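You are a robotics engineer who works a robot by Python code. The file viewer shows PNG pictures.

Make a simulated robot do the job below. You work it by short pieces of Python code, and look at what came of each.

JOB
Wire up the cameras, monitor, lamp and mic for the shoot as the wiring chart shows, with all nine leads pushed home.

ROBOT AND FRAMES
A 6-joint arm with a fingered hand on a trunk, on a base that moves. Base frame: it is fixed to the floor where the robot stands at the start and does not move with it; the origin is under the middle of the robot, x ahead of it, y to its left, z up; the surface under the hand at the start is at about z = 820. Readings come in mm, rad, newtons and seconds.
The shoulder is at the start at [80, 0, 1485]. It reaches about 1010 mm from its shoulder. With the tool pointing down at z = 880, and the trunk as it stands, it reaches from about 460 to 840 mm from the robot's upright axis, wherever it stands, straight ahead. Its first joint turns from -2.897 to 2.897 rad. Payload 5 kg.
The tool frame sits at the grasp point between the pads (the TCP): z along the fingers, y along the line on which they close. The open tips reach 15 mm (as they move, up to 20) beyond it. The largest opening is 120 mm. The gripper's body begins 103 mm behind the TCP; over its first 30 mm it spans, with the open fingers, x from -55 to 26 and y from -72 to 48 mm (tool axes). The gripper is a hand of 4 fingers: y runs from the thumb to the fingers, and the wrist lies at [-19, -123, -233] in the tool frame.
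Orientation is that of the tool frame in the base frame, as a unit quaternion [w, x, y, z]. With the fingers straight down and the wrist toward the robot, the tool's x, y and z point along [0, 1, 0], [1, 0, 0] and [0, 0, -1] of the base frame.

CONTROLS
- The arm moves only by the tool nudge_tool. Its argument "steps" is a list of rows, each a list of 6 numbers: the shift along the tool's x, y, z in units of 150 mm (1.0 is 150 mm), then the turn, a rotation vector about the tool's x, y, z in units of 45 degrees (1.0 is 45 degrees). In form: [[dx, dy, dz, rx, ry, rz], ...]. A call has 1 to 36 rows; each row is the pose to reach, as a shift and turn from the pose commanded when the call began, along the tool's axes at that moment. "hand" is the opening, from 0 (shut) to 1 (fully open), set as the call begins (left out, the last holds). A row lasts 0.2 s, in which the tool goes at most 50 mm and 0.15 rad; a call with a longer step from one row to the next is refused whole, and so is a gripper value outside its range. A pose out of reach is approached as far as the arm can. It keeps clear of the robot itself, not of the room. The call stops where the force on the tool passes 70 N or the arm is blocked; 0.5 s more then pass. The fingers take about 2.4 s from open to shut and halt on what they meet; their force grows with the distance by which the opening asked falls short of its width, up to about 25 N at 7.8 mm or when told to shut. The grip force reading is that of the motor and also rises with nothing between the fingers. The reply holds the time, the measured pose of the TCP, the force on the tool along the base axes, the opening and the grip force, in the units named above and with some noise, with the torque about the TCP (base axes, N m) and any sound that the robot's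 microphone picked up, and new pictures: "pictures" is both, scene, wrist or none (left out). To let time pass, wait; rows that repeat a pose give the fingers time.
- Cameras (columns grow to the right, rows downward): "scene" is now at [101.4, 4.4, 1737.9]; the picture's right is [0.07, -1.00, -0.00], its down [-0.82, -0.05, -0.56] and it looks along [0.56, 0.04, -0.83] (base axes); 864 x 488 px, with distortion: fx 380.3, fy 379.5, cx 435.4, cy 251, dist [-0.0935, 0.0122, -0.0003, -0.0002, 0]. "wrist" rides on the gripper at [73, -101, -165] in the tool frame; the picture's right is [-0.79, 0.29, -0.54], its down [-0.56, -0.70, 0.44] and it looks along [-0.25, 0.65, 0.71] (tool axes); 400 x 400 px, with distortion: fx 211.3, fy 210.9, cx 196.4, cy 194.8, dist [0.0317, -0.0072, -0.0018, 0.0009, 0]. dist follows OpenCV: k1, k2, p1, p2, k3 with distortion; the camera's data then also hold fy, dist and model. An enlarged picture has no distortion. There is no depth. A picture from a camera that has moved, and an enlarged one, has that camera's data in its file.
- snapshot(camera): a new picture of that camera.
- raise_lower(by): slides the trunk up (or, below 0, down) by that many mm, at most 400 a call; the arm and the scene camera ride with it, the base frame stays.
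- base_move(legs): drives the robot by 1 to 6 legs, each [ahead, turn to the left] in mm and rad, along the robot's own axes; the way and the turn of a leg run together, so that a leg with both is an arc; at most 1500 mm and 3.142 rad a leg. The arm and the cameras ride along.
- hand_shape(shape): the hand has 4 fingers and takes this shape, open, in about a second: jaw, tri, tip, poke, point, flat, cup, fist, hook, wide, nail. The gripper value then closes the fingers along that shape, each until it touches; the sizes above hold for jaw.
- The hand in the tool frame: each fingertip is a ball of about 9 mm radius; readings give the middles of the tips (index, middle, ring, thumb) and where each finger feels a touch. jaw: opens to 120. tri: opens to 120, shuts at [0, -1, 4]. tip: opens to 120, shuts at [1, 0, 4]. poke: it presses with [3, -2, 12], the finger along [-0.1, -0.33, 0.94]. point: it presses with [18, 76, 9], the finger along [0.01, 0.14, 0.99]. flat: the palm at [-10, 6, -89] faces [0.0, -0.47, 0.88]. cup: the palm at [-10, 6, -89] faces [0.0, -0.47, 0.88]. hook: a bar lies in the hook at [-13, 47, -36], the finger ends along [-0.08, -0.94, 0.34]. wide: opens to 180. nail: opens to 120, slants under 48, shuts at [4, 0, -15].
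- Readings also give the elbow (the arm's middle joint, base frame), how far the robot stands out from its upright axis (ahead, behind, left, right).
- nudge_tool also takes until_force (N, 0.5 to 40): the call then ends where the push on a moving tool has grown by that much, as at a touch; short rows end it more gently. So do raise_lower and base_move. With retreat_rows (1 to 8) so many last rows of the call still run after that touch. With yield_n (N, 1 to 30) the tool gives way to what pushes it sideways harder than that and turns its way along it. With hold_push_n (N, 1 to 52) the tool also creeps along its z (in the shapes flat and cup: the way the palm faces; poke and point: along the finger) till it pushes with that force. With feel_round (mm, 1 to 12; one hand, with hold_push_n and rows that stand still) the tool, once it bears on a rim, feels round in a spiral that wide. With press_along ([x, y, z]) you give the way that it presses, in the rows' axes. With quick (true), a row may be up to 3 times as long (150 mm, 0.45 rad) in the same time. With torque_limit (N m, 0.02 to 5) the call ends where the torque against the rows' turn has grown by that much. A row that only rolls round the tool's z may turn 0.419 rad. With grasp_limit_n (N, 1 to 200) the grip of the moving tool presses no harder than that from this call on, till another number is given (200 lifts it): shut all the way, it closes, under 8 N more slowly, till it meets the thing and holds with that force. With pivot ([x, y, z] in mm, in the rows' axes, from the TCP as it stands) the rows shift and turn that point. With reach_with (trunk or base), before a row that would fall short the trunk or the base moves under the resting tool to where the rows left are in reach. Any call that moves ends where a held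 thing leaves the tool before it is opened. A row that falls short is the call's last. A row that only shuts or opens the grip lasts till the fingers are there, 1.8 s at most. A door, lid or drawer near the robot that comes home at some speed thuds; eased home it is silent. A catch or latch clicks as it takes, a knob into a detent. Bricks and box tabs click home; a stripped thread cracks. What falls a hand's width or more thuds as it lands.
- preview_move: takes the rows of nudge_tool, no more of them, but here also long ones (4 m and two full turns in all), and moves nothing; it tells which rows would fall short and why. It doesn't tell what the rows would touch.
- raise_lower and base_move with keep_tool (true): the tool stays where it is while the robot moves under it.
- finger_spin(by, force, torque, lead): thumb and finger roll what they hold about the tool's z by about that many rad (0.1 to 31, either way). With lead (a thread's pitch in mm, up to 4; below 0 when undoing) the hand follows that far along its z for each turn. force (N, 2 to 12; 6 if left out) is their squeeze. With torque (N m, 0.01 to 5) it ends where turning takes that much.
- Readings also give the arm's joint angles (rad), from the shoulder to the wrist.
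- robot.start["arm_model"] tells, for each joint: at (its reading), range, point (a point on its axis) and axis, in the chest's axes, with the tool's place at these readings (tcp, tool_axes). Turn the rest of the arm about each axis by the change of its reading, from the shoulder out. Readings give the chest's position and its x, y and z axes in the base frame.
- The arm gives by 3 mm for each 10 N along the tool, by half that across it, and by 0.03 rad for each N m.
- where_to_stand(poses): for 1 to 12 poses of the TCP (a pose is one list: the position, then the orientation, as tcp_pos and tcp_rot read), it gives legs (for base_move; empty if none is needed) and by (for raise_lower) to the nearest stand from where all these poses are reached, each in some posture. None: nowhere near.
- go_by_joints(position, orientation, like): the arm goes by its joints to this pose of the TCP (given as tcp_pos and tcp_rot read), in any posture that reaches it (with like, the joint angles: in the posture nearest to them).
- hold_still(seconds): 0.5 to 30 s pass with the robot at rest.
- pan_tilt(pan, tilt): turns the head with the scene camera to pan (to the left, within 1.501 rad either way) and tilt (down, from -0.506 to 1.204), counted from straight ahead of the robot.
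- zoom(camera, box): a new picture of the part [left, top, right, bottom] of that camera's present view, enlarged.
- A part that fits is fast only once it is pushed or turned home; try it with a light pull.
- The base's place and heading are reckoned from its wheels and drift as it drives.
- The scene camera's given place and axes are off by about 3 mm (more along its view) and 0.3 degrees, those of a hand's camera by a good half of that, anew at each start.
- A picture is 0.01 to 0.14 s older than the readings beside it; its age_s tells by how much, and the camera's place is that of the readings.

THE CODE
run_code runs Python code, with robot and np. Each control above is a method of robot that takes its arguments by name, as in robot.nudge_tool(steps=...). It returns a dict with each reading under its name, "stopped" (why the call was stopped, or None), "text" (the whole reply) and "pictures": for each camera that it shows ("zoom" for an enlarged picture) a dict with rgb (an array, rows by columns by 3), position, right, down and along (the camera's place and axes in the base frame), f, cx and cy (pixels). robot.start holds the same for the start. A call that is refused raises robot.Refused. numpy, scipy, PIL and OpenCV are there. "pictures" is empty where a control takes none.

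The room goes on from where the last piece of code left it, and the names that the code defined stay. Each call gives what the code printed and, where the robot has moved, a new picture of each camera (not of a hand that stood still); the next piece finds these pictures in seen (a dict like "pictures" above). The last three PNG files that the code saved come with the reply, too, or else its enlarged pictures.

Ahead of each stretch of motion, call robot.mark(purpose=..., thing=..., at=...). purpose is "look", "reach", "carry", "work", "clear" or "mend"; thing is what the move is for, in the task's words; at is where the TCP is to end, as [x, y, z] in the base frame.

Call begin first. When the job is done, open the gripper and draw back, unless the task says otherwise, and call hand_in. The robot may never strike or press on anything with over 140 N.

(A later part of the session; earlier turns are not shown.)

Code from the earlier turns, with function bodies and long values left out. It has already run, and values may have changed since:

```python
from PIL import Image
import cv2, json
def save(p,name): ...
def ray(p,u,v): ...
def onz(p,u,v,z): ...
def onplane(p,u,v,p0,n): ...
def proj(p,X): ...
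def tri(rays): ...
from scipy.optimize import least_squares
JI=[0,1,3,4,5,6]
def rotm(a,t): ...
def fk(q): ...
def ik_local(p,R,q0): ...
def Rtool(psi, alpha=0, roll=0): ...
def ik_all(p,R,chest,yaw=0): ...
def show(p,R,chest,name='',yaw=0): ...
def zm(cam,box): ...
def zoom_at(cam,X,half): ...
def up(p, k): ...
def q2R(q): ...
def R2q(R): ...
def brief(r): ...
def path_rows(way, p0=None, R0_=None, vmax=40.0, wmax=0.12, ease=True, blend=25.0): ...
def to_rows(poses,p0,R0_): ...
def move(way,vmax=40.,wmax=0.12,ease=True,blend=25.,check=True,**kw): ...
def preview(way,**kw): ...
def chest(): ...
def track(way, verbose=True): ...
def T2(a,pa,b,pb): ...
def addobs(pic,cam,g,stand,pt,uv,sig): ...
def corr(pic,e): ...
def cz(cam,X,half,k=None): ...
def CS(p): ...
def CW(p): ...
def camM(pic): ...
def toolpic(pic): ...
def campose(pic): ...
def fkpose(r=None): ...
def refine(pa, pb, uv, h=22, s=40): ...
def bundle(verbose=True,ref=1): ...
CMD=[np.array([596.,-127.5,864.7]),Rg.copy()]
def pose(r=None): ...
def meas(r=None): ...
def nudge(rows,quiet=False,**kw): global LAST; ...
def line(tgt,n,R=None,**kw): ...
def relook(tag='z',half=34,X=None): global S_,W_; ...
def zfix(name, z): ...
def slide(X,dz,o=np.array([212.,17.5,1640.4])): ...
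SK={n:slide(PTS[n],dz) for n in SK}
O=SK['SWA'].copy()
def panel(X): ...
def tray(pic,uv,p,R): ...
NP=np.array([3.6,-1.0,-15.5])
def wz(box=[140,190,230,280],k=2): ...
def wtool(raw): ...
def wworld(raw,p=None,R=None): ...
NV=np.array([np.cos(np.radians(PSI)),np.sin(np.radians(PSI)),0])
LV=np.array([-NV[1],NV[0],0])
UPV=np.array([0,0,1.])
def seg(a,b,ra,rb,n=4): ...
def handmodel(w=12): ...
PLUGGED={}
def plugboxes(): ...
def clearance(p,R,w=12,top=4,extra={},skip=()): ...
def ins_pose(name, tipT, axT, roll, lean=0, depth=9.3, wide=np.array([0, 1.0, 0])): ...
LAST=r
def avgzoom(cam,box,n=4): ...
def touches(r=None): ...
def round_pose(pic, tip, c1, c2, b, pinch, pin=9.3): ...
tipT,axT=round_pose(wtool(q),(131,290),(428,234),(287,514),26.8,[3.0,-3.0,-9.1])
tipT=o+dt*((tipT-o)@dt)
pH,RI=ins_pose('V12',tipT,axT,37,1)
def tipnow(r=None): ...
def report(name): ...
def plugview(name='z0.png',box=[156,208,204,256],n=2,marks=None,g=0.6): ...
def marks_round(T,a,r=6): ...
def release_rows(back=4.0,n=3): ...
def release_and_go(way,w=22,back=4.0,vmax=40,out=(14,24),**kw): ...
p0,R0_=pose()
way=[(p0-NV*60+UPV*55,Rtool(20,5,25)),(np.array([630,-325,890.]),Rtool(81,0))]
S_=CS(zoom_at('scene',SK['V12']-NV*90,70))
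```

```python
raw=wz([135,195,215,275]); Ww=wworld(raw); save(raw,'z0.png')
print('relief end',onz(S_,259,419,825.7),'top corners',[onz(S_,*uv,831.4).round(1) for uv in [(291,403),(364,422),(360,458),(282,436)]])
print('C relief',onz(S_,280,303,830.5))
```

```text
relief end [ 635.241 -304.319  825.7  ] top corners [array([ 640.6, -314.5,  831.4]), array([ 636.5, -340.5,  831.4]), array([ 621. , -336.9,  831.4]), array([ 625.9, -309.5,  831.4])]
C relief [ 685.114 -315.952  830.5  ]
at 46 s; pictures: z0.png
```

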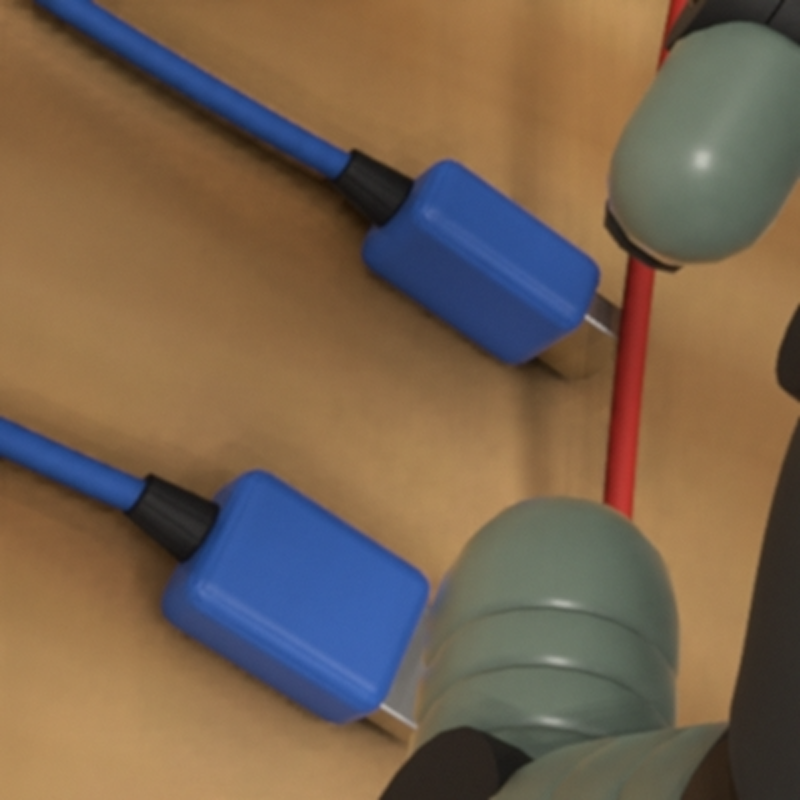

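```python
def best(p,R,c,yaw=0.083):
    Rz=rotm(UPV,yaw); pl=Rz.T@(np.array(p,float)-np.array(c)); Rl=Rz.T@R
    w=pl+Rl@np.array([-19.43,-122.9,-233.05]); az=-np.arctan2(w[1],w[0]-80); b=None
    for s5,s7 in [(0,0),(-0.7,1.5),(0.7,-1.5)]:
        q,e=ik_local(pl,Rl,[az,0.5,0,1.3,s5,-1.5,s7])
        if b is None or e<b[1]-0.01: b=(q,e)
        if e<0.5: break
    return b
def scan(poses,chests,yaw=0.083):
    for nm,(p,R) in poses.items():
        s=''
        for c in chests:
            q,e=best(p,R,c,yaw); s+=' | '+('J4 %.2f J6 %.2f J7 %.2f'%(q[3],q[5],q[6]) if e<0.5 else 'no (%.0f)'%e).ljust(26)
        print(nm.ljust(8),s)
def PN(n,l,z): return np.r_[(O+NV*n+LV*l)[:2],z]
poses={n:ins_pose(n,tipT,axT,ro,0) for n,ro in [('V15',30),('V9',0),('V5',12),('SWOUT',0),('SWA',0),('PREIN',0),('MICOUT',0),('BCVID',0),('GCPOW',0),('LAMP',0)]}
poses['placeC']=(PN(-120,-235,840),Rtool(155,0,45)); poses['pickC']=(PN(-120,-235,816),Rtool(-25,0)); poses['bA']=(PN(-90,60,816),Rtool(5,0))
scan(poses,[(110.8,5,z) for z in (1350,1400,1450)])
print(clearance(*poses['pickC'],30),clearance(*poses['placeC'],12))
print(onz(Ww,343,166,830.5),onz(Ww,448,163,841),onz(Ww,598,268,841))
print(tri([ray(Ww,635,340),ray(S_,408,345)]))
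```

```text
V15       | J4 0.65 J6 -1.45 J7 0.98   | J4 0.21 J6 -1.15 J7 0.99   | no (14)                   
V9        | J4 1.44 J6 -1.54 J7 1.21   | J4 1.32 J6 -1.43 J7 1.29   | J4 1.17 J6 -1.31 J7 1.37  
V5        | J4 1.50 J6 -1.72 J7 1.23   | J4 1.40 J6 -1.59 J7 1.28   | J4 1.27 J6 -1.46 J7 1.33  
SWOUT     | J4 1.60 J6 -1.74 J7 1.39   | J4 1.49 J6 -1.63 J7 1.48   | J4 1.35 J6 -1.52 J7 1.56  
SWA       | J4 1.60 J6 -1.88 J7 1.57   | J4 1.49 J6 -1.78 J7 1.66   | J4 1.36 J6 -1.67 J7 1.75  
PREIN     | J4 1.50 J6 -1.99 J7 1.77   | J4 1.38 J6 -1.89 J7 1.87   | J4 1.24 J6 -1.78 J7 1.96  
MICOUT    | no (17)                    | J4 1.43 J6 -1.99 J7 1.76   | J4 1.32 J6 -1.89 J7 1.85  
BCVID     | J4 1.62 J6 -2.00 J7 1.49   | J4 1.53 J6 -1.90 J7 1.58   | J4 1.43 J6 -1.80 J7 1.67  
GCPOW     | J4 1.63 J6 -1.88 J7 1.34   | J4 1.55 J6 -1.78 J7 1.42   | J4 1.44 J6 -1.67 J7 1.50  
LAMP      | J4 1.18 J6 -1.46 J7 1.08   | J4 1.07 J6 -1.35 J7 1.14   | J4 0.93 J6 -1.23 J7 1.21  
placeC    | J4 1.42 J6 -1.93 J7 -1.56  | J4 1.31 J6 -1.79 J7 -1.54  | J4 1.17 J6 -1.65 J7 -1.52 
pickC     | J4 1.47 J6 -1.89 J7 1.51   | J4 1.34 J6 -1.79 J7 1.60   | J4 1.19 J6 -1.67 J7 1.69  
bA        | J4 1.67 J6 -2.00 J7 1.53   | J4 1.55 J6 -1.89 J7 1.63   | J4 1.41 J6 -1.77 J7 1.72  
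[(2.0, 'index', 'table'), (2.0, 'thumb', 'table'), (9.7, 'cam', 'GC'), (12.8, 'cam', 'MON')] [(3.8, 'index', 'table'), (21.5, 'palm', 'low'), (21.7, 'curled', 'table'), (32.2, 'thumb', 'table')]
[ 685.554 -314.691  830.5  ] [ 686.16  -324.783  841.   ] [ 681.569 -349.206  841.   ]
(array([ 770.067, -441.985,  682.282]), [np.float64(1.829791960913347), np.float64(1.829791960913159)])
at 46 s; pictures: none, as the robot has not moved
```

```python
r=robot.raise_lower(by=102,keep_tool=True); LAST=r; print(r['chest position'],r['tcp_pos'],fkpose()[0])
CMD[0]=(CMD[0]+meas()[0])/2
Rg=Rtool(79.5,0); G=np.array([681.8,-334.2,0]); tg=G-Rg@NP; tg[2]=822.8
robot.mark(purpose='reach',thing='blue lead at the right, far plug',at=[float(x) for x in tg])
r=move([(tg+[0,0,32],Rg),(tg+[0,0,8],Rg)],vmax=25,blend=12,hand=25/120,quiet=True)
r=line(tg,3,until_force=3)
raw=wz([140,190,230,280]); save(raw,'z0.png'); Wt=wtool(raw)
```

```text
[112.1, 4.0, 1400.6] [630.0, -325.1, 887.4] [ 630.785 -326.11   888.564]
t 50.8 p [ 682.2 -337.2  821.9] F [-0.9, -0.3, 0.3] T [0.0, 0.01, 0.04] w 24.3 ff 0.0 stop None
   tips [3.4, 21.8, -13.5] [3.0, -21.8, -15.7] q [0.84, 0.316, 0.0, 1.457, 0.353, -1.232, -0.6]
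   > joints allow a turn about the tool's z of: [2.618, -1.396]
   cmd [ 682.127 -337.922  822.8  ] fk [ 681.99  -338.352  822.694] dR [0.015 0.161 0.111]
at 51 s; pictures: scene, wrist, z0.png
```

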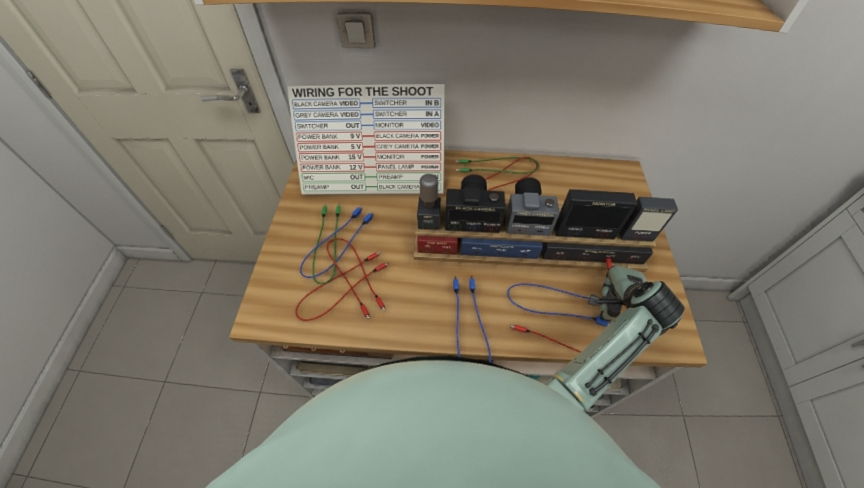

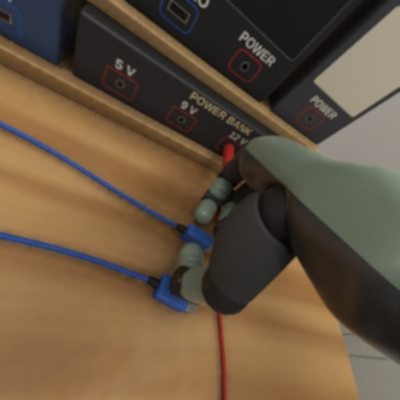

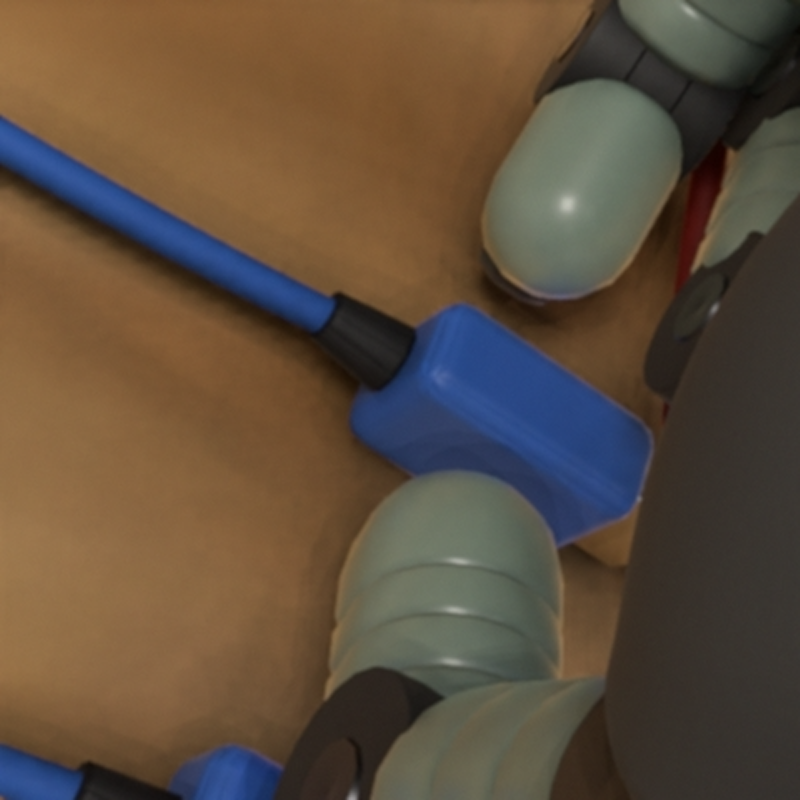

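```python
r=nudge([[0,0,0,0,0,0]],hand=0,grasp_limit_n=10)
p0,R0_=pose()
Rp=Rtool(158,0,42); pp=PN(-112,-232,841)
robot.mark(purpose='carry',thing='blue lead, plug to be laid flat',at=[float(x) for x in pp])
way=[(p0+R0_[:,0]*22+UPV*10,Rtool(84,0,3)),(PN(-108,-270,858),Rtool(125,0,25)),(pp+UPV*6,Rp),(pp,Rp)]
o=track(way); print(min(clearance(p,R,12,1) for p,R in path_rows(way)))
r=move(way,vmax=25,blend=15)
raw=wz([130,180,250,300]); save(raw,'z0.png')
```

```text
t 52.1 p [ 682.4 -337.6  822.2] F [0.7, -0.1, -0.1] T [0.0, 0.0, 0.02] w 7.1 ff 9.7 stop None
   tips [4.7, 9.7, -15.1] [2.2, -16.1, -17.1] q [0.84, 0.316, 0.0, 1.457, 0.353, -1.232, -0.599]
   > mean force: [-0.16, 0.12, 0.05]
   > touch: [[3.5, 3.2, -13.6], -, -, [3.6, -8.8, -17.0]]
   > joints allow a turn about the tool's z of: [2.618, -1.396]
   cmd [ 682.127 -337.922  822.8  ] fk [ 682.055 -338.298  822.574] dR [0.088 0.073 0.111]
rows 15 min [ 0.46  0.33  1.28 -0.09 -1.81 -1.59] max [ 0.82  0.54  1.47  0.34 -1.29 -0.61] err 0.0 end [   0.46    0.48    1.32   -0.09   -1.8    -1.59    0.    397.91  -71.62 1057.13]
[(6.7, 'index', 'table')]
t 55.5 p [ 671.3 -249.7  840.9] F [-0.6, -0.2, -0.3] T [0.02, -0.01, -0.01] w 6.8 ff 10.1 stop None
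   tips [4.7, 9.7, -15.1] [2.2, -16.1, -17.1] q [0.463, 0.476, 0.0, 1.325, -0.091, -1.794, -1.585]
   > touch: [[2.9, 3.7, -12.0], -, -, [2.3, -8.1, -14.4]]
   > joints allow a turn about the tool's z of: [3.316, -1.047]
   cmd [ 671.252 -250.19   841.   ] fk [ 671.529 -250.619  840.889] dR [-0.2   -0.257  0.006]
at 56 s; pictures: scene, wrist, z0.png
```

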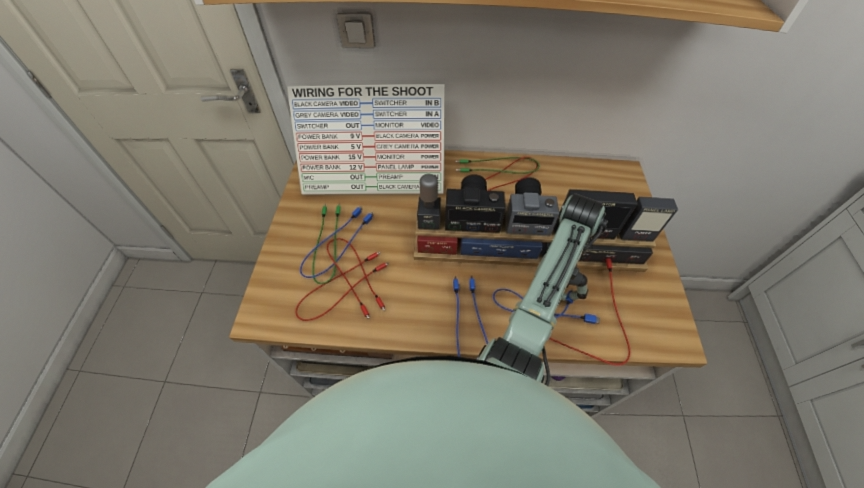

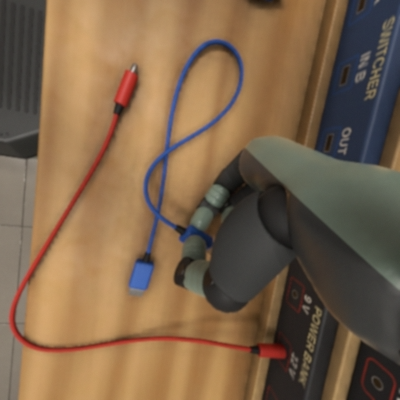

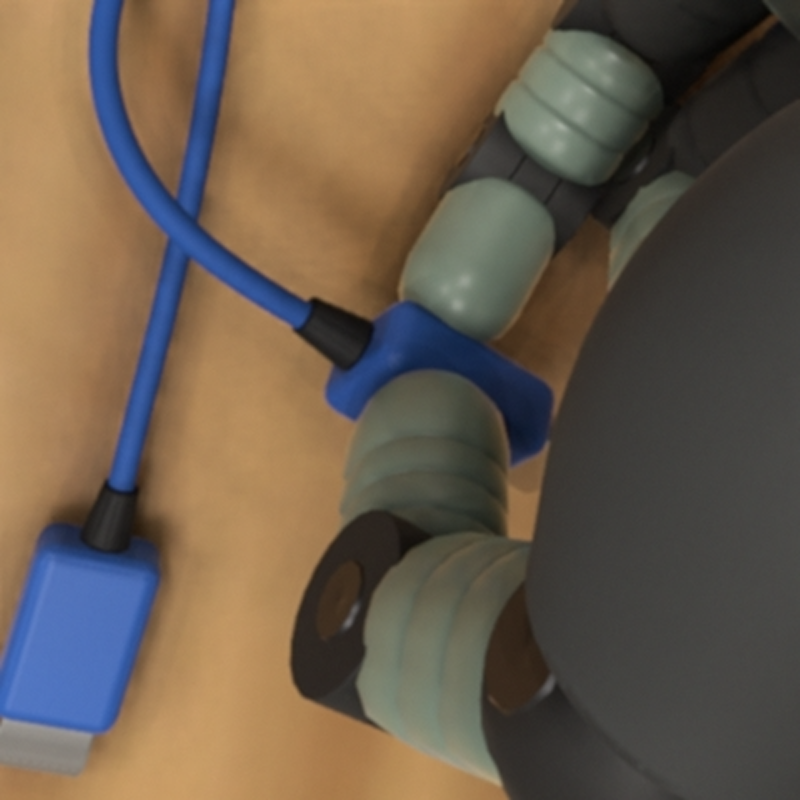

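```python
p0,R0_=pose(); zt=R0_[:,2]
robot.mark(purpose='clear',thing='blue lead, plug laid flat',at=[float(x) for x in PN(-125,-225,880)])
r=line(p0-UPV*3.5,1,quiet=True)
p0,R0_=pose()
first=[(p0+UPV*0.5,R0_),(p0+UPV*2,R0_),(p0+UPV*3-zt*5,R0_),(p0+UPV*6-zt*18,R0_)]
way=[(PN(-125,-220,880),Rtool(120,0,15)),(PN(-130,-222,885),Rtool(60,0,0)),(PN(-130,-225,875),Rtool(0,0))]
poses=first+path_rows(way,first[-1][0],R0_,40,0.135)
print(len(poses),min(clearance(p,R,30,1) for p,R in poses[3:]))
r=nudge(to_rows(poses,p0,R0_),hand=32/120)
raw=wz([120,170,240,290]); save(raw,'z0.png'); Ww=wworld(raw)
```

```text
27 [(16.6, 'index', 'table')]
t 63.0 p [ 653.5 -244.4  874.5] F [0.3, 0.3, -0.1] T [-0.03, 0.05, -0.04] w 32.3 ff 0.0 stop None
   tips [3.3, 24.6, -13.9] [2.3, -26.2, -15.8] q [0.372, 0.237, 0.0, 1.726, -0.627, -1.717, 1.107]
   > joints allow a turn about the tool's z of: [0.524, -2.793]
   cmd [ 652.722 -244.747  875.   ] fk [ 653.943 -244.775  875.513] dR [-0.115  0.115  0.   ]
at 63 s; pictures: scene, wrist, z0.png
```

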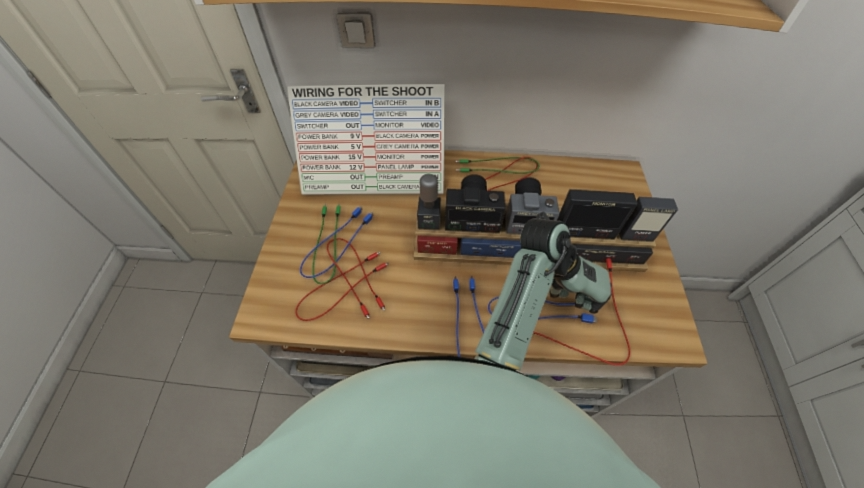

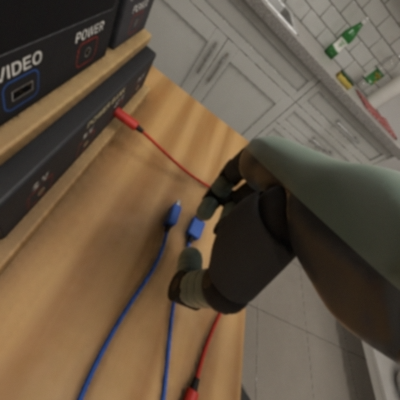

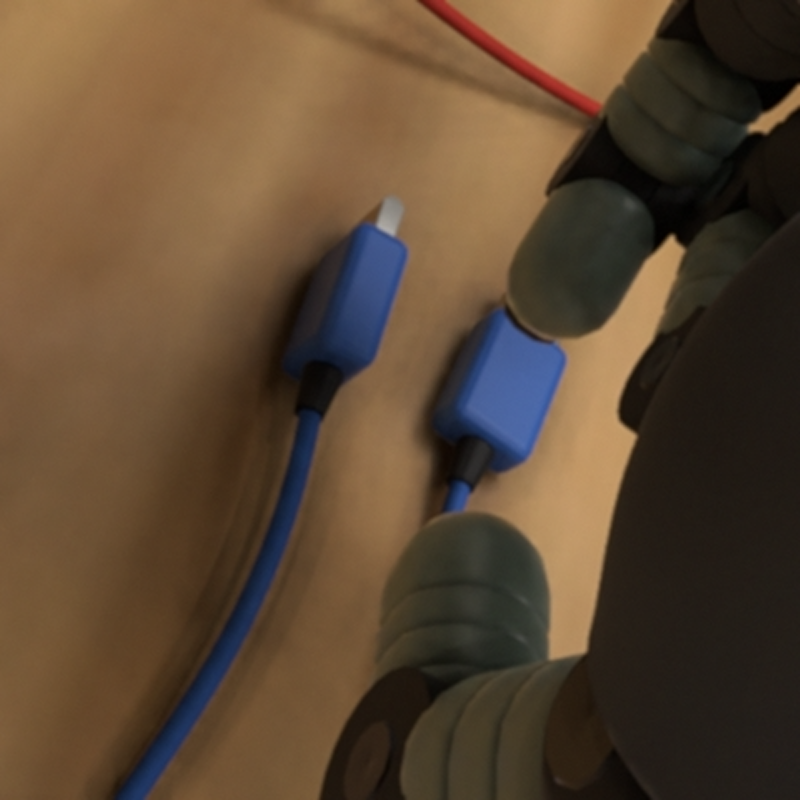

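```python
def hd(a,b): d=np.array(a)-np.array(b); return np.degrees(np.arctan2(d[1],d[0]))
Dr=onz(Ww,459,484,825.7); Df=onz(Ww,535,330,831); Cr=onz(Ww,310,413,830.5); Ct=onz(Ww,394,200,837)
print('D',Dr,Df,hd(Df,Dr),panel(Dr)); print('C',Cr,Ct,hd(Ct,Cr),panel(Cr))
full=robot.snapshot(camera='wrist')['pictures']['wrist']; Wf=wworld(full)
print('D cord',[panel(onz(Wf,*uv,822)).round() for uv in [(172,310),(168,350),(164,398)]],'C cord',[panel(onz(Wf,*uv,824)).round() for uv in [(158,258),(122,308),(98,355),(82,398)]],'red',[panel(onz(Wf,*uv,822)).round() for uv in [(217,320),(205,355),(195,380)]])
sc=CS(robot.snapshot(camera='scene')['pictures']['scene'])
print('red',[panel(onz(sc,*uv,822)).round() for uv in [(555,339),(580,350),(600,360)]])
for n_,l_,ps in [(-185,-280,-75),(-195,-280,-75),(-195,-280,-88)]:
    p,R=PN(n_,l_,816),Rtool(ps,0); scan({'D':(p,R)},[(110.8,5,z) for z in (1400,1440,1480)]); print(clearance(p,R,30,4))
```

```text
D [ 634.478 -268.514  825.7  ] [ 632.761 -303.9    831.   ] -92.7786771961797 [-150.2   -247.129  825.7  ]
C [ 667.373 -261.98   830.5  ] [ 671.889 -306.261  837.   ] -84.17659382377221 [-116.869 -243.417  830.5  ]
D cord [array([-154., -172.,  822.]), array([-160., -140.,  822.]), array([-168., -109.,  822.])] C cord [array([-120., -214.,  824.]), array([-104., -159.,  824.]), array([-100., -124.,  824.]), array([-102.,  -99.,  824.])] red [array([-211., -179.,  822.]), array([-202., -146.,  822.]), array([-195., -125.,  822.])]
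red [array([-208., -186.,  822.]), array([-232., -242.,  822.]), array([-254., -285.,  822.])]
D         | no (16)                    | J4 0.90 J6 -1.95 J7 2.35   | J4 0.68 J6 -1.80 J7 2.42  
[(2.0, 'index', 'table'), (2.0, 'thumb', 'table'), (27.0, 'curled', 'table'), (31.1, 'flange', 'MON')]
D         | no (20)                    | J4 0.95 J6 -1.97 J7 2.33   | J4 0.76 J6 -1.83 J7 2.40  
[(2.0, 'index', 'table'), (2.0, 'thumb', 'table'), (27.0, 'curled', 'table'), (41.1, 'flange', 'MON')]
D         | no (24)                    | J4 0.82 J6 -1.99 J7 2.54   | J4 0.56 J6 -1.81 J7 2.61  
[(2.0, 'index', 'table'), (2.0, 'thumb', 'table'), (27.0, 'curled', 'table'), (35.0, 'flange', 'MON')]
at 63 s; pictures: none, as the robot has not moved
```

```python
Rb=Rtool(1.5,0); c0=PN(-132.7,-266,0)-Rb@NP
robot.mark(purpose='work',thing='flat blue plug, slide clear of its neighbour',at=[float(x) for x in PN(-178,-262,818)])
def at(c,z): return np.r_[c[:2],z]
p0,R0_=pose()
poses=[(p0+(at(c0,850)-p0)*s,Rb) for s in (0.3,0.65,0.9,1.0)]+[(at(c0,836),Rb)]
r=nudge(to_rows(poses,p0,R0_),hand=0,grasp_limit_n=5,quiet=True)
r=line(at(c0,818),5,until_force=3)
if r['stopped'] is None:
    Rb2=Rtool(14,0); c1=PN(-176,-263,0)-Rb2@NP
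    r=line(at(c1,818),5,R=Rb2)
raw=wz([120,190,240,310]); save(raw,'z0.png'); Ww=wworld(raw)
```

```text
t 66.0 p [ 650.6 -288.2  817.8] F [0.6, 0.1, 0.1] T [0.03, 0.01, -0.02] w 0.0 ff 4.9 stop None
   tips [6.2, 5.5, -14.6] [2.4, -9.8, -16.3] q [0.464, 0.23, 0.0, 1.564, -0.59, -1.517, 1.108]
   > joints allow a turn about the tool's z of: [1.92, -3.491]
   cmd [ 649.947 -286.922  818.   ] fk [ 650.21  -287.018  817.607] dR [-0.232  0.226  0.104]
t 67.5 p [ 605.8 -288.5  817.9] F [-0.5, -0.2, 0.7] T [0.0, -0.02, 0.01] w 0.0 ff 5.2 stop None
   tips [6.2, 5.5, -14.6] [2.4, -9.8, -16.3] q [0.552, 0.082, 0.0, 1.758, -0.482, -1.401, 0.833]
   > joints allow a turn about the tool's z of: [1.222, -2.793]
   cmd [ 606.87  -288.364  818.   ] fk [ 606.121 -289.593  818.446] dR [-0.228 -0.028  0.136]
at 67 s; pictures: scene, wrist, z0.png
```

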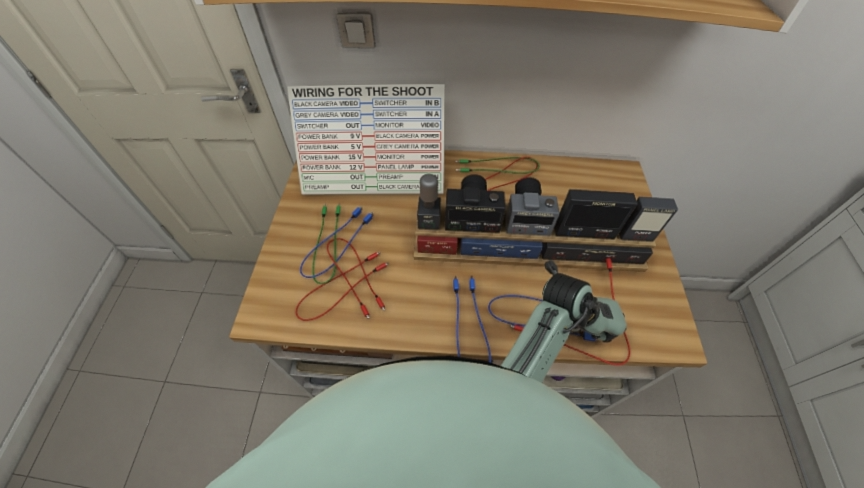

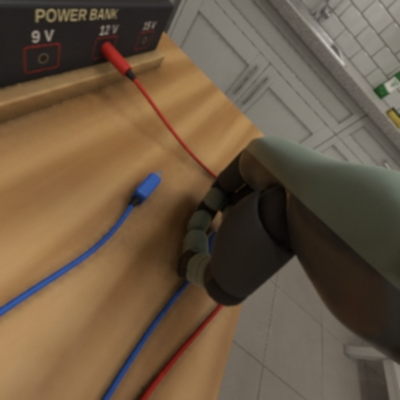

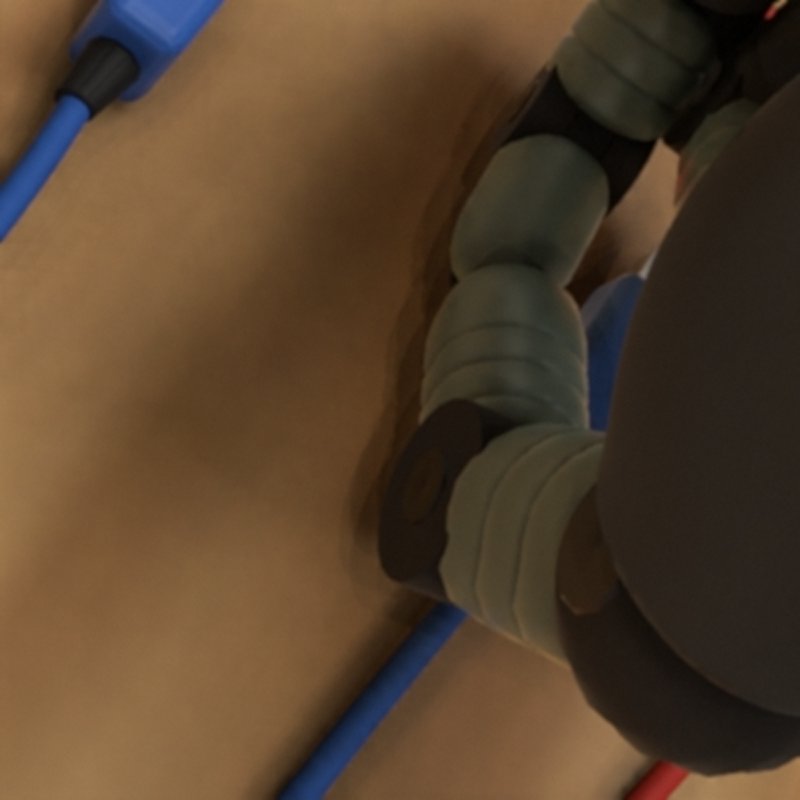

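```python
robot.mark(purpose='reach',thing='flat blue plug',at=[float(x) for x in PN(-195,-255,816)])
c_old=LAST['chest position'][2]
r=robot.raise_lower(by=70); LAST=r; CMD[0]=meas()[0]; print(r['chest position'],CMD[0])
way=[(PN(-195,-250,858),Rtool(-80,0))]
track(way); print(min(clearance(p,R,30,1) for p,R in path_rows(way)))
r=move(way,hand=32/120)
raw=wz([125,195,225,295]); save(raw,'z0.png'); Ww=wworld(raw)
```

```text
[111.9, 3.2, 1468.1] [ 606.785 -290.026  886.966]
rows 15 min [ 0.46  0.1   0.97 -0.66 -2.01  0.9 ] max [ 0.54  0.53  1.74 -0.41 -1.44  2.44] err 18.4 end [   0.52    0.53    0.97   -0.41   -2.01    2.44   18.42  408.83  -92.67 1137.36]
[(44.0, 'index', 'table')]
t 71.6 p [ 594.2 -277.6  862.1] F [-0.7, 0.1, 0.2] T [0.03, 0.03, 0.02] w 31.7 ff 0.0 stop None
   tips [3.9, 25.0, -14.7] [2.3, -25.8, -15.5] q [0.487, 0.431, 0.0, 1.196, -0.538, -2.012, 2.138]
   > out of reach, approached as far as the arm can: row 13 (row 13: joint 5 at its end (1 is at the shoulder); short by 4.0 mm and 0.157 rad)
   > joints allow a turn about the tool's z of: [0.0, -4.363]
   cmd [ 590.085 -275.186  858.   ] fk [ 594.225 -279.169  861.897] dR [-0.398 -0.116 16.56 ]
at 72 s; pictures: scene, wrist, z0.png
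```

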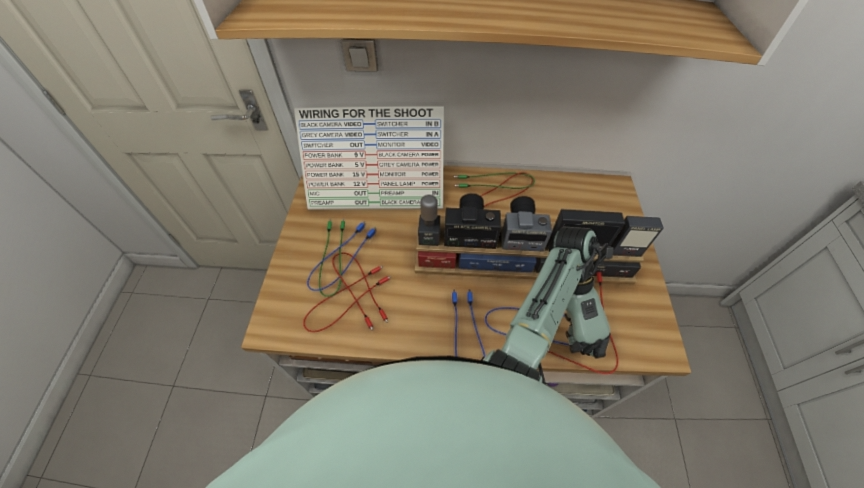

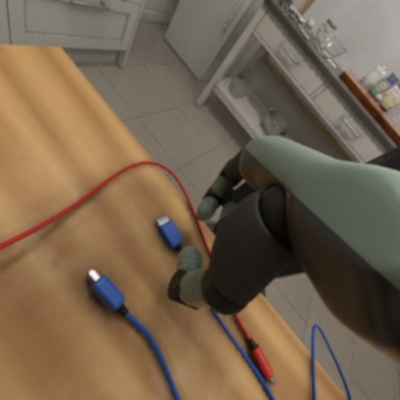

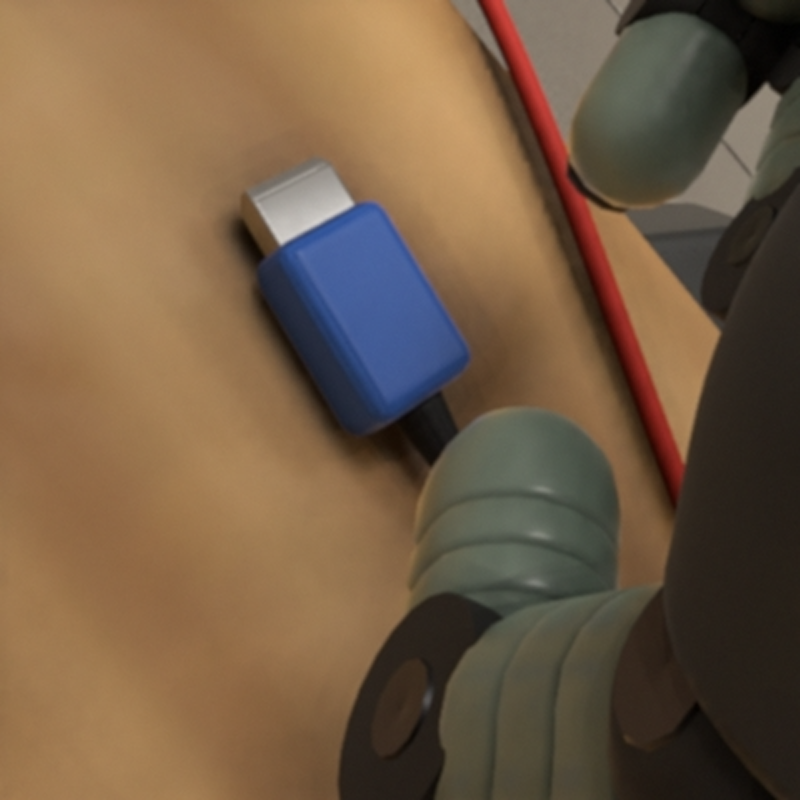

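```python
print(robot.preview_move(steps=[[0,0,0,0,0,0]])['text'])
pm,Rm=meas(); pc,Rc=campose(raw); print(pm,pc,np.degrees(np.arctan2(Rm[1,0],Rm[0,0])))
Ww=wworld(raw,(2*pm+pc)/3,Rm)
cs=[onz(Ww,*uv,831.4) for uv in [(291,252),(373,207),(463,352),(386,412)]]
print(np.round(cs,1)); Df=(cs[0]+cs[1])/2; Db=(cs[2]+cs[3])/2; print(hd(Df,Db),hd(cs[0],cs[3]),hd(cs[1],cs[2]),np.linalg.norm(Df-Db),np.linalg.norm(cs[0]-cs[1]),panel(Df),panel(Db))
full=robot.snapshot(camera='wrist')['pictures']['wrist']; Wf=wworld(full,(2*pm+pc)/3,Rm)
print('C',panel(onz(Wf,93,274,832)),panel(onz(Wf,126,314,830)),'red',[panel(onz(Ww,*uv,822)).round() for uv in [(520,70),(600,270),(675,480)]])
ps=hd(Df,Db); hD=(Df-Db)/np.linalg.norm(Df-Db); G=Df-hD*19.5
for z in (816,850):
    p=at(G-Rtool(ps,0)@NP,z); scan({'D':(p,Rtool(ps,0))},[(111.9,4,z) for z in (1468,1500,1530,1560)])
print(clearance(at(p,816),Rtool(ps,0),30,4))
```

```text
every row is in reach
fingertips at the last pose, as now bent (base frame): [[572.0, -292.0, 878.0], [592.0, -266.0, 918.0], [585.0, -244.0, 928.0], [618.0, -269.0, 879.0]]
[ 594.213 -278.385  861.998] [ 595.277 -275.866  861.304] -63.44006908917408
[[ 595.8 -306.5  831.4]
 [ 580.8 -305.4  831.4]
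 [ 582.4 -281.6  831.4]
 [ 597.9 -281.7  831.4]]
-94.24731906719724 -94.66688998444697 -93.81022852899434 24.323658061251095 15.067765302713363 [-199.368 -280.477  831.4  ] [-195.51  -256.461  831.4  ]
C [-113.924 -286.573  832.   ] [-114.921 -243.954  830.   ] red [array([-253., -281.,  822.]), array([-239., -249.,  822.]), array([-225., -218.,  822.])]
D         | J4 0.72 J6 -1.94 J7 2.70   | J4 0.45 J6 -1.76 J7 2.75   | no (8)                     | no (20)                   
D         | no (12)                    | J4 0.73 J6 -1.95 J7 2.69   | J4 0.50 J6 -1.79 J7 2.74   | no (7)                    
[(2.0, 'index', 'table'), (2.0, 'thumb', 'table'), (27.0, 'curled', 'table'), (36.1, 'flange', 'MON')]
at 72 s; pictures: scene, wrist
```

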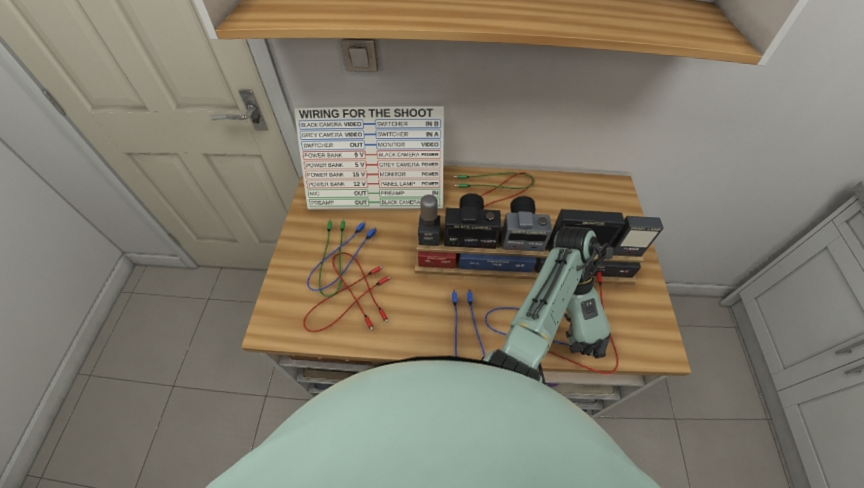

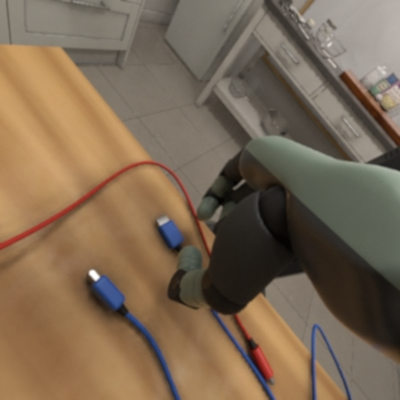

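```python
import re
def cmd_from_preview():
    t=robot.preview_move(steps=[[0,0,0,0,0,0]])['text']
    F=np.array(json.loads(t[t.index('[['):t.index(']]')+2])); return F
def resync(R=None):
    pm,Rm=meas(); R=Rm if R is None else R
    F=cmd_from_preview(); T=np.array(LAST['fingertips'])
    pv=(F-(R@T.T).T).mean(0)
    print('   resync preview',pv.round(1),'meas',pm.round(1)); CMD[0]=pv; CMD[1]=R
r=robot.raise_lower(by=32,keep_tool=True); LAST=r; print(r['chest position']); resync()
def safe_move(way,w=12,tol=1.5,minclear=0.5,skip=(),**kw):
    pk={k:kw[k] for k in ('vmax','wmax','blend') if k in kw}
    c,yaw=chest(); Rz=rotm(UPV,yaw); q=np.array(LAST['joint angles']); emax=0; cl=[]
    for p,R in path_rows(way,**pk):
        q,e=ik_local(Rz.T@(p-c),Rz.T@R,q); emax=max(emax,e); cl.append(clearance(p,R,w,1,skip=skip)[0])
    print('ik err',round(emax,1),'q end',q[JI].round(2),'clear',min(cl))
    assert emax<tol and min(cl)[0]>minclear
    return move(way,**kw)
def touch_down(z0=819.,n=5,F=3):
    R=CMD[1].copy(); p0=CMD[0].copy()
    r=nudge(to_rows([(at(p0,z0-1.6*(k+1)),R) for k in range(n)],p0,R),until_force=F)
    CMD[1]=R; CMD[0][:2]=p0[:2]; return r
Rg=Rtool(ps,0); G=Df-hD*18.5; tg=G-Rg@NP
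r=safe_move([(at(tg,843),Rg),(at(tg,821),Rg)],w=32,vmax=20,blend=6,quiet=True)
r=touch_down()
raw=wz([140,190,230,280]); save(raw,'z0.png'); Wt=wtool(raw)
```

```text
[111.4, 4.9, 1500.2]
   resync preview [ 593.5 -277.9  862.4] meas [ 593.9 -277.3  861.1]
ik err 0.0 q end [ 0.58  0.7   0.49 -0.26 -1.79  2.74] clear (7.0, 'index', 'table')
t 76.1 p [ 589.2 -283.9  814.7] F [0.1, 1.1, 1.9] T [0.01, 0.0, -0.04] w 31.7 ff 0.1 stop stopped in row 5: the force on the tool changed by as much as was asked; the commanded pose now lies on the row's line, as far along as the tool got
   tips [3.5, 25.0, -13.6] [2.3, -25.8, -15.5] q [0.581, 0.728, 0.0, 0.419, -0.257, -1.738, 2.751]
   > touch: [[8.4, 19.9, -5.1], -, -, -]
   > joints allow a turn about the tool's z of: [0.0, -4.887]
   > stopped in row 5: the force on the tool changed by as much as was asked; the commanded pose now lies on the row's line, as far along as the tool got
   cmd [ 589.222 -283.617  814.171] fk [ 589.243 -283.333  813.642] dR [0. 0. 0.]
at 76 s; pictures: scene, wrist, z0.png
```

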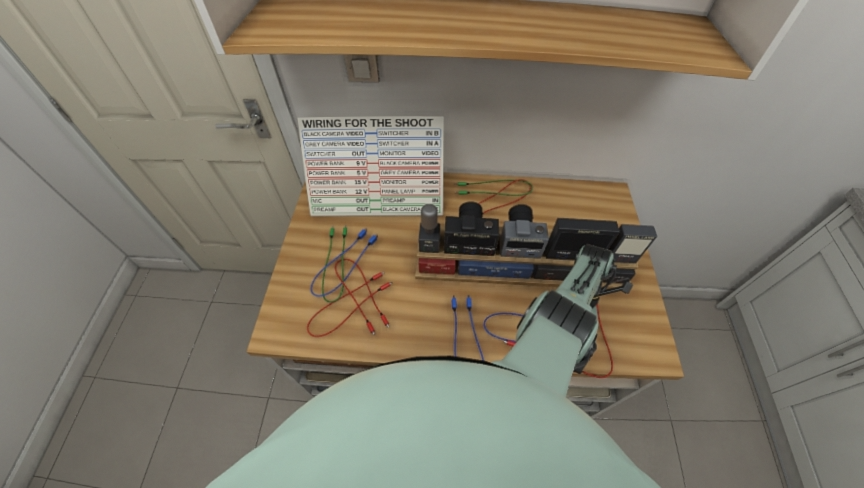

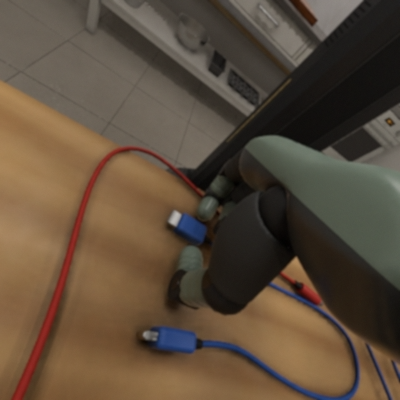

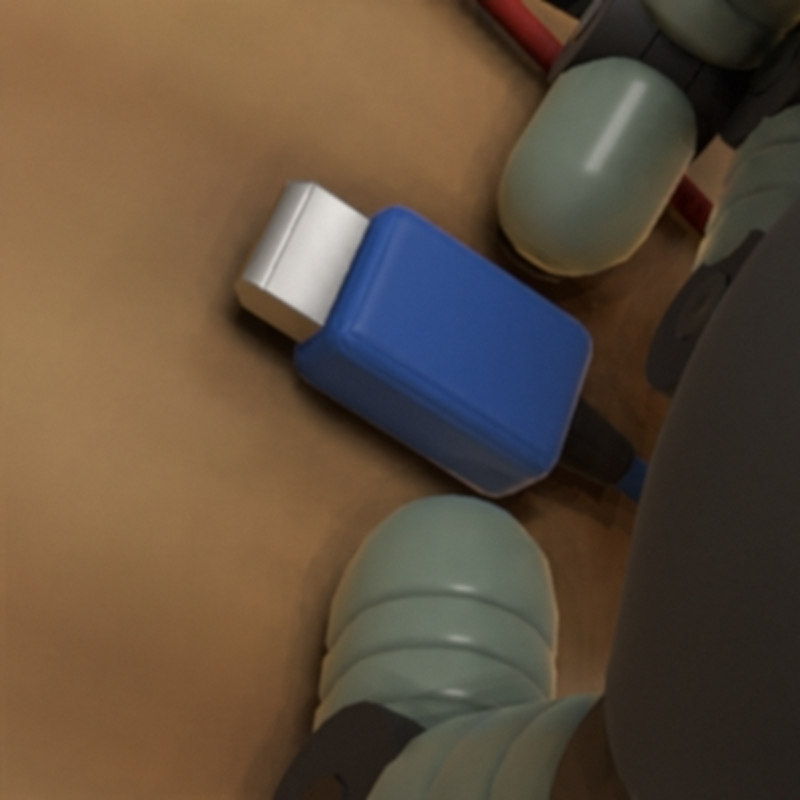

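```python
rawB0=raw; zB0=meas()[0][2]
def shut_lift(h=28,lim=5):
    R=CMD[1].copy()
    r=nudge([[0,0,0,0,0,0]],hand=0,grasp_limit_n=lim,hold_push_n=3,quiet=True); CMD[1]=R
    print('shut: w',r['width'],'ff',r['finger_force'],'touch',r.get('touch'),'z',CMD[0][2].round(1))
    r=line(CMD[0]+[0,0,h],int(np.ceil(h/8)),quiet=True)
    print('lift: w',r['width'],'ff',r['finger_force'],'touch',r.get('touch'),'tips',r['fingertips'][0],r['fingertips'][3],'stop',r['stopped']); return r
robot.mark(purpose='carry',thing='blue lead, first plug',at=[float(x) for x in SK['SWOUT']-NV*25])
r=shut_lift(24)
raw=up(avgzoom('wrist',[150,195,220,265],2),2); save(raw,'z0.png'); Wt=wtool(raw)
```

```text
shut: w 15.3 ff 4.9 touch [[5.3, 9.5, -11.3], None, None, [2.9, -11.3, -17.7]] z 813.4
lift: w 14.8 ff 5.2 touch [[4.0, 8.5, -14.7], None, None, [3.2, -10.6, -16.9]] tips [5.4, 14.3, -14.3] [1.8, -18.7, -17.1] stop None
at 79 s; pictures: scene, wrist, z0.png
```

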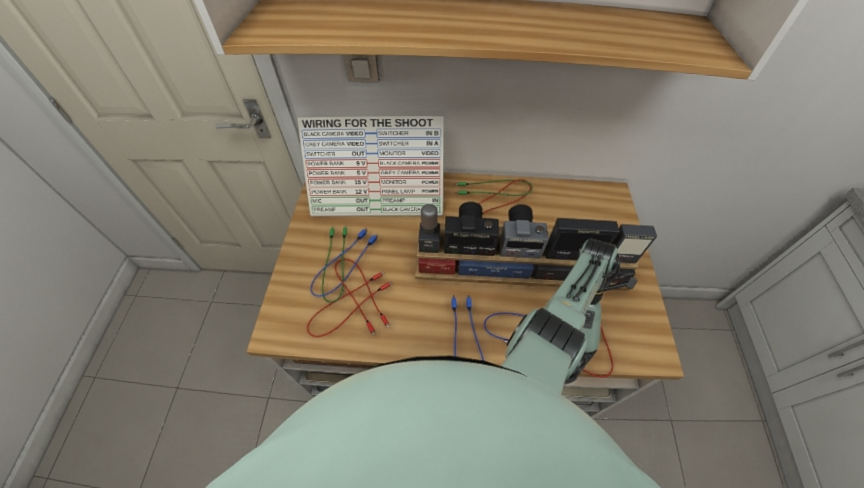

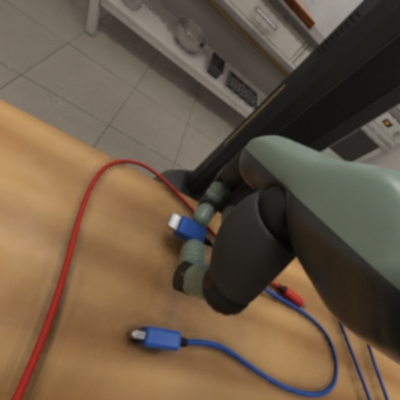

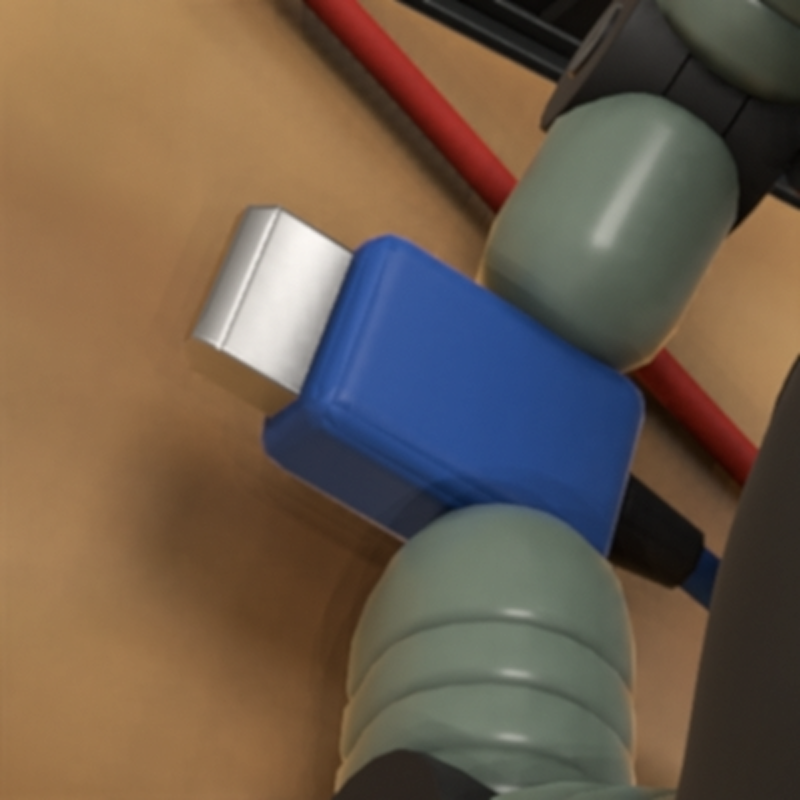

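```python
tipT=np.array([33.5,-4.5,-12.5]); axT=np.array([np.cos(.08),-np.sin(.08),0])
pH,RI=ins_pose('SWOUT',tipT,axT,3,3)
pre=pH-NV*62+UPV*14
way=[(PN(-190,-240,852),Rtool(-72,0)),(PN(-150,-180,875),Rtool(-30,0)),(pre,RI)]
r=safe_move(way,w=20,vmax=35,hand=0,grasp_limit_n=15)
raw=up(avgzoom('wrist',[150,195,220,265],2),2); Wt=wtool(raw)
from scipy.spatial import ConvexHull
def bluemask(img):
    a=cv2.GaussianBlur(img,(0,0),1.5).astype(float)
    return (a[...,2]-a[...,0])/(a.sum(2)+20)
def blue_edge(pic):
    img=pic['rgb']; m=bluemask(img); mk=(m>0.06).astype(np.uint8)
    mk=cv2.morphologyEx(mk,cv2.MORPH_OPEN,np.ones((9,9),np.uint8))
    n,lab,st,_=cv2.connectedComponentsWithStats(mk)
    u,v=proj(pic,np.array([14,-2,-13.])); k=lab[int(v),int(u)] or 1+np.argmax(st[1:,4])
    c=max(cv2.findContours((lab==k).astype(np.uint8),cv2.RETR_EXTERNAL,cv2.CHAIN_APPROX_NONE)[0],key=len)[:,0].astype(float)
    H=ConvexHull(c); d=-(c@H.equations[:,:2].T+H.equations[:,2]).max(1)
    return c[d<2.0][::3]
BD=[28.,20.,11.4,2.]
def boxsil(pic,F,Rb,dims):
    L,W,H,rr=dims; pts=[]
    for sx in (-rr,-L+rr):
        for sy in (-1,1):
            for sz in (-1,1):
                C=F+Rb@np.array([sx,sy*(W/2-rr),sz*(H/2-rr)]); uv=proj(pic,C); rp=rr*pic['f']/((C-pic['position'])@pic['along'])
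                t=np.linspace(0,2*np.pi,24,endpoint=False); pts.append(uv+rp*np.stack([np.cos(t),np.sin(t)],1))
    P=np.vstack(pts); return P,ConvexHull(P)
def sild(pic,E,F,Rb,dims):
    P,H=boxsil(pic,F,Rb,dims); return (E@H.equations[:,:2].T+H.equations[:,2]).max(1)
def drawbox(pic,F,Rb,dims,name,E=None,blade=(9.3,14,4.6)):
    img=(255*(pic['rgb']/255.)**0.7).astype(np.uint8).copy(); P,H=boxsil(pic,F,Rb,dims)
    cv2.polylines(img,[P[H.vertices].round().astype(np.int32)],True,(255,255,0),1)
    for sy in (-1,1):
        for x,z in [(blade[0]-1.5,-blade[2]/2),(0,-blade[2]/2),(blade[0]-1.5,blade[2]/2)]:
            u,v=proj(pic,F+Rb@np.array([x,sy*blade[1]/2,z])); cv2.drawMarker(img,(int(round(u)),int(round(v))),(255,0,0),cv2.MARKER_CROSS,9,1)
    if E is not None:
        for u,v in E[::4]: cv2.circle(img,(int(u),int(v)),1,(0,255,0),-1)
    Image.fromarray(img[60:660,100:760]).save(name)
P0_=wtool(rawB0); E=blue_edge(P0_)
def f0(x): return sild(P0_,E,np.array([x[0],x[1],zB0-820-x[5]/2]),rotm(UPV,x[2]),[x[3],x[4],x[5],x[6]])
s=least_squares(f0,[24,0,0,28,20,11.4,2],loss='soft_l1'); print(s.x,np.sqrt(np.mean(s.fun**2)),zB0)
x=s.x; drawbox(P0_,np.array([x[0],x[1],zB0-820-x[5]/2]),rotm(UPV,x[2]),x[3:7],'z0.png',E); save(raw,'z1.png')
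```

```text
ik err 0.0 q end [ 0.17  0.22  1.42 -0.58 -1.54  1.49] clear (25.7, 'index', 'table')
t 82.7 p [ 687.5 -139.   856.5] F [0.7, 0.1, 1.5] T [0.01, 0.0, 0.01] w 12.2 ff 15.4 stop None
   tips [5.5, 14.4, -14.5] [1.7, -18.1, -17.6] q [0.169, 0.218, 0.0, 1.412, -0.585, -1.532, 1.489]
   > touch: [[1.7, 7.7, -11.3], -, -, [1.5, -10.7, -13.4]]
   > joints allow a turn about the tool's z of: [1.745, -3.665]
   cmd [ 688.098 -137.941  856.318] fk [ 687.787 -138.365  854.074] dR [-0.026  0.105 -0.028]
[24.672  0.31  -0.022 27.896 18.832 12.634  3.351] 1.521564174391628 814.1707895908298
at 83 s; pictures: scene, wrist, z0.png, z1.png
```

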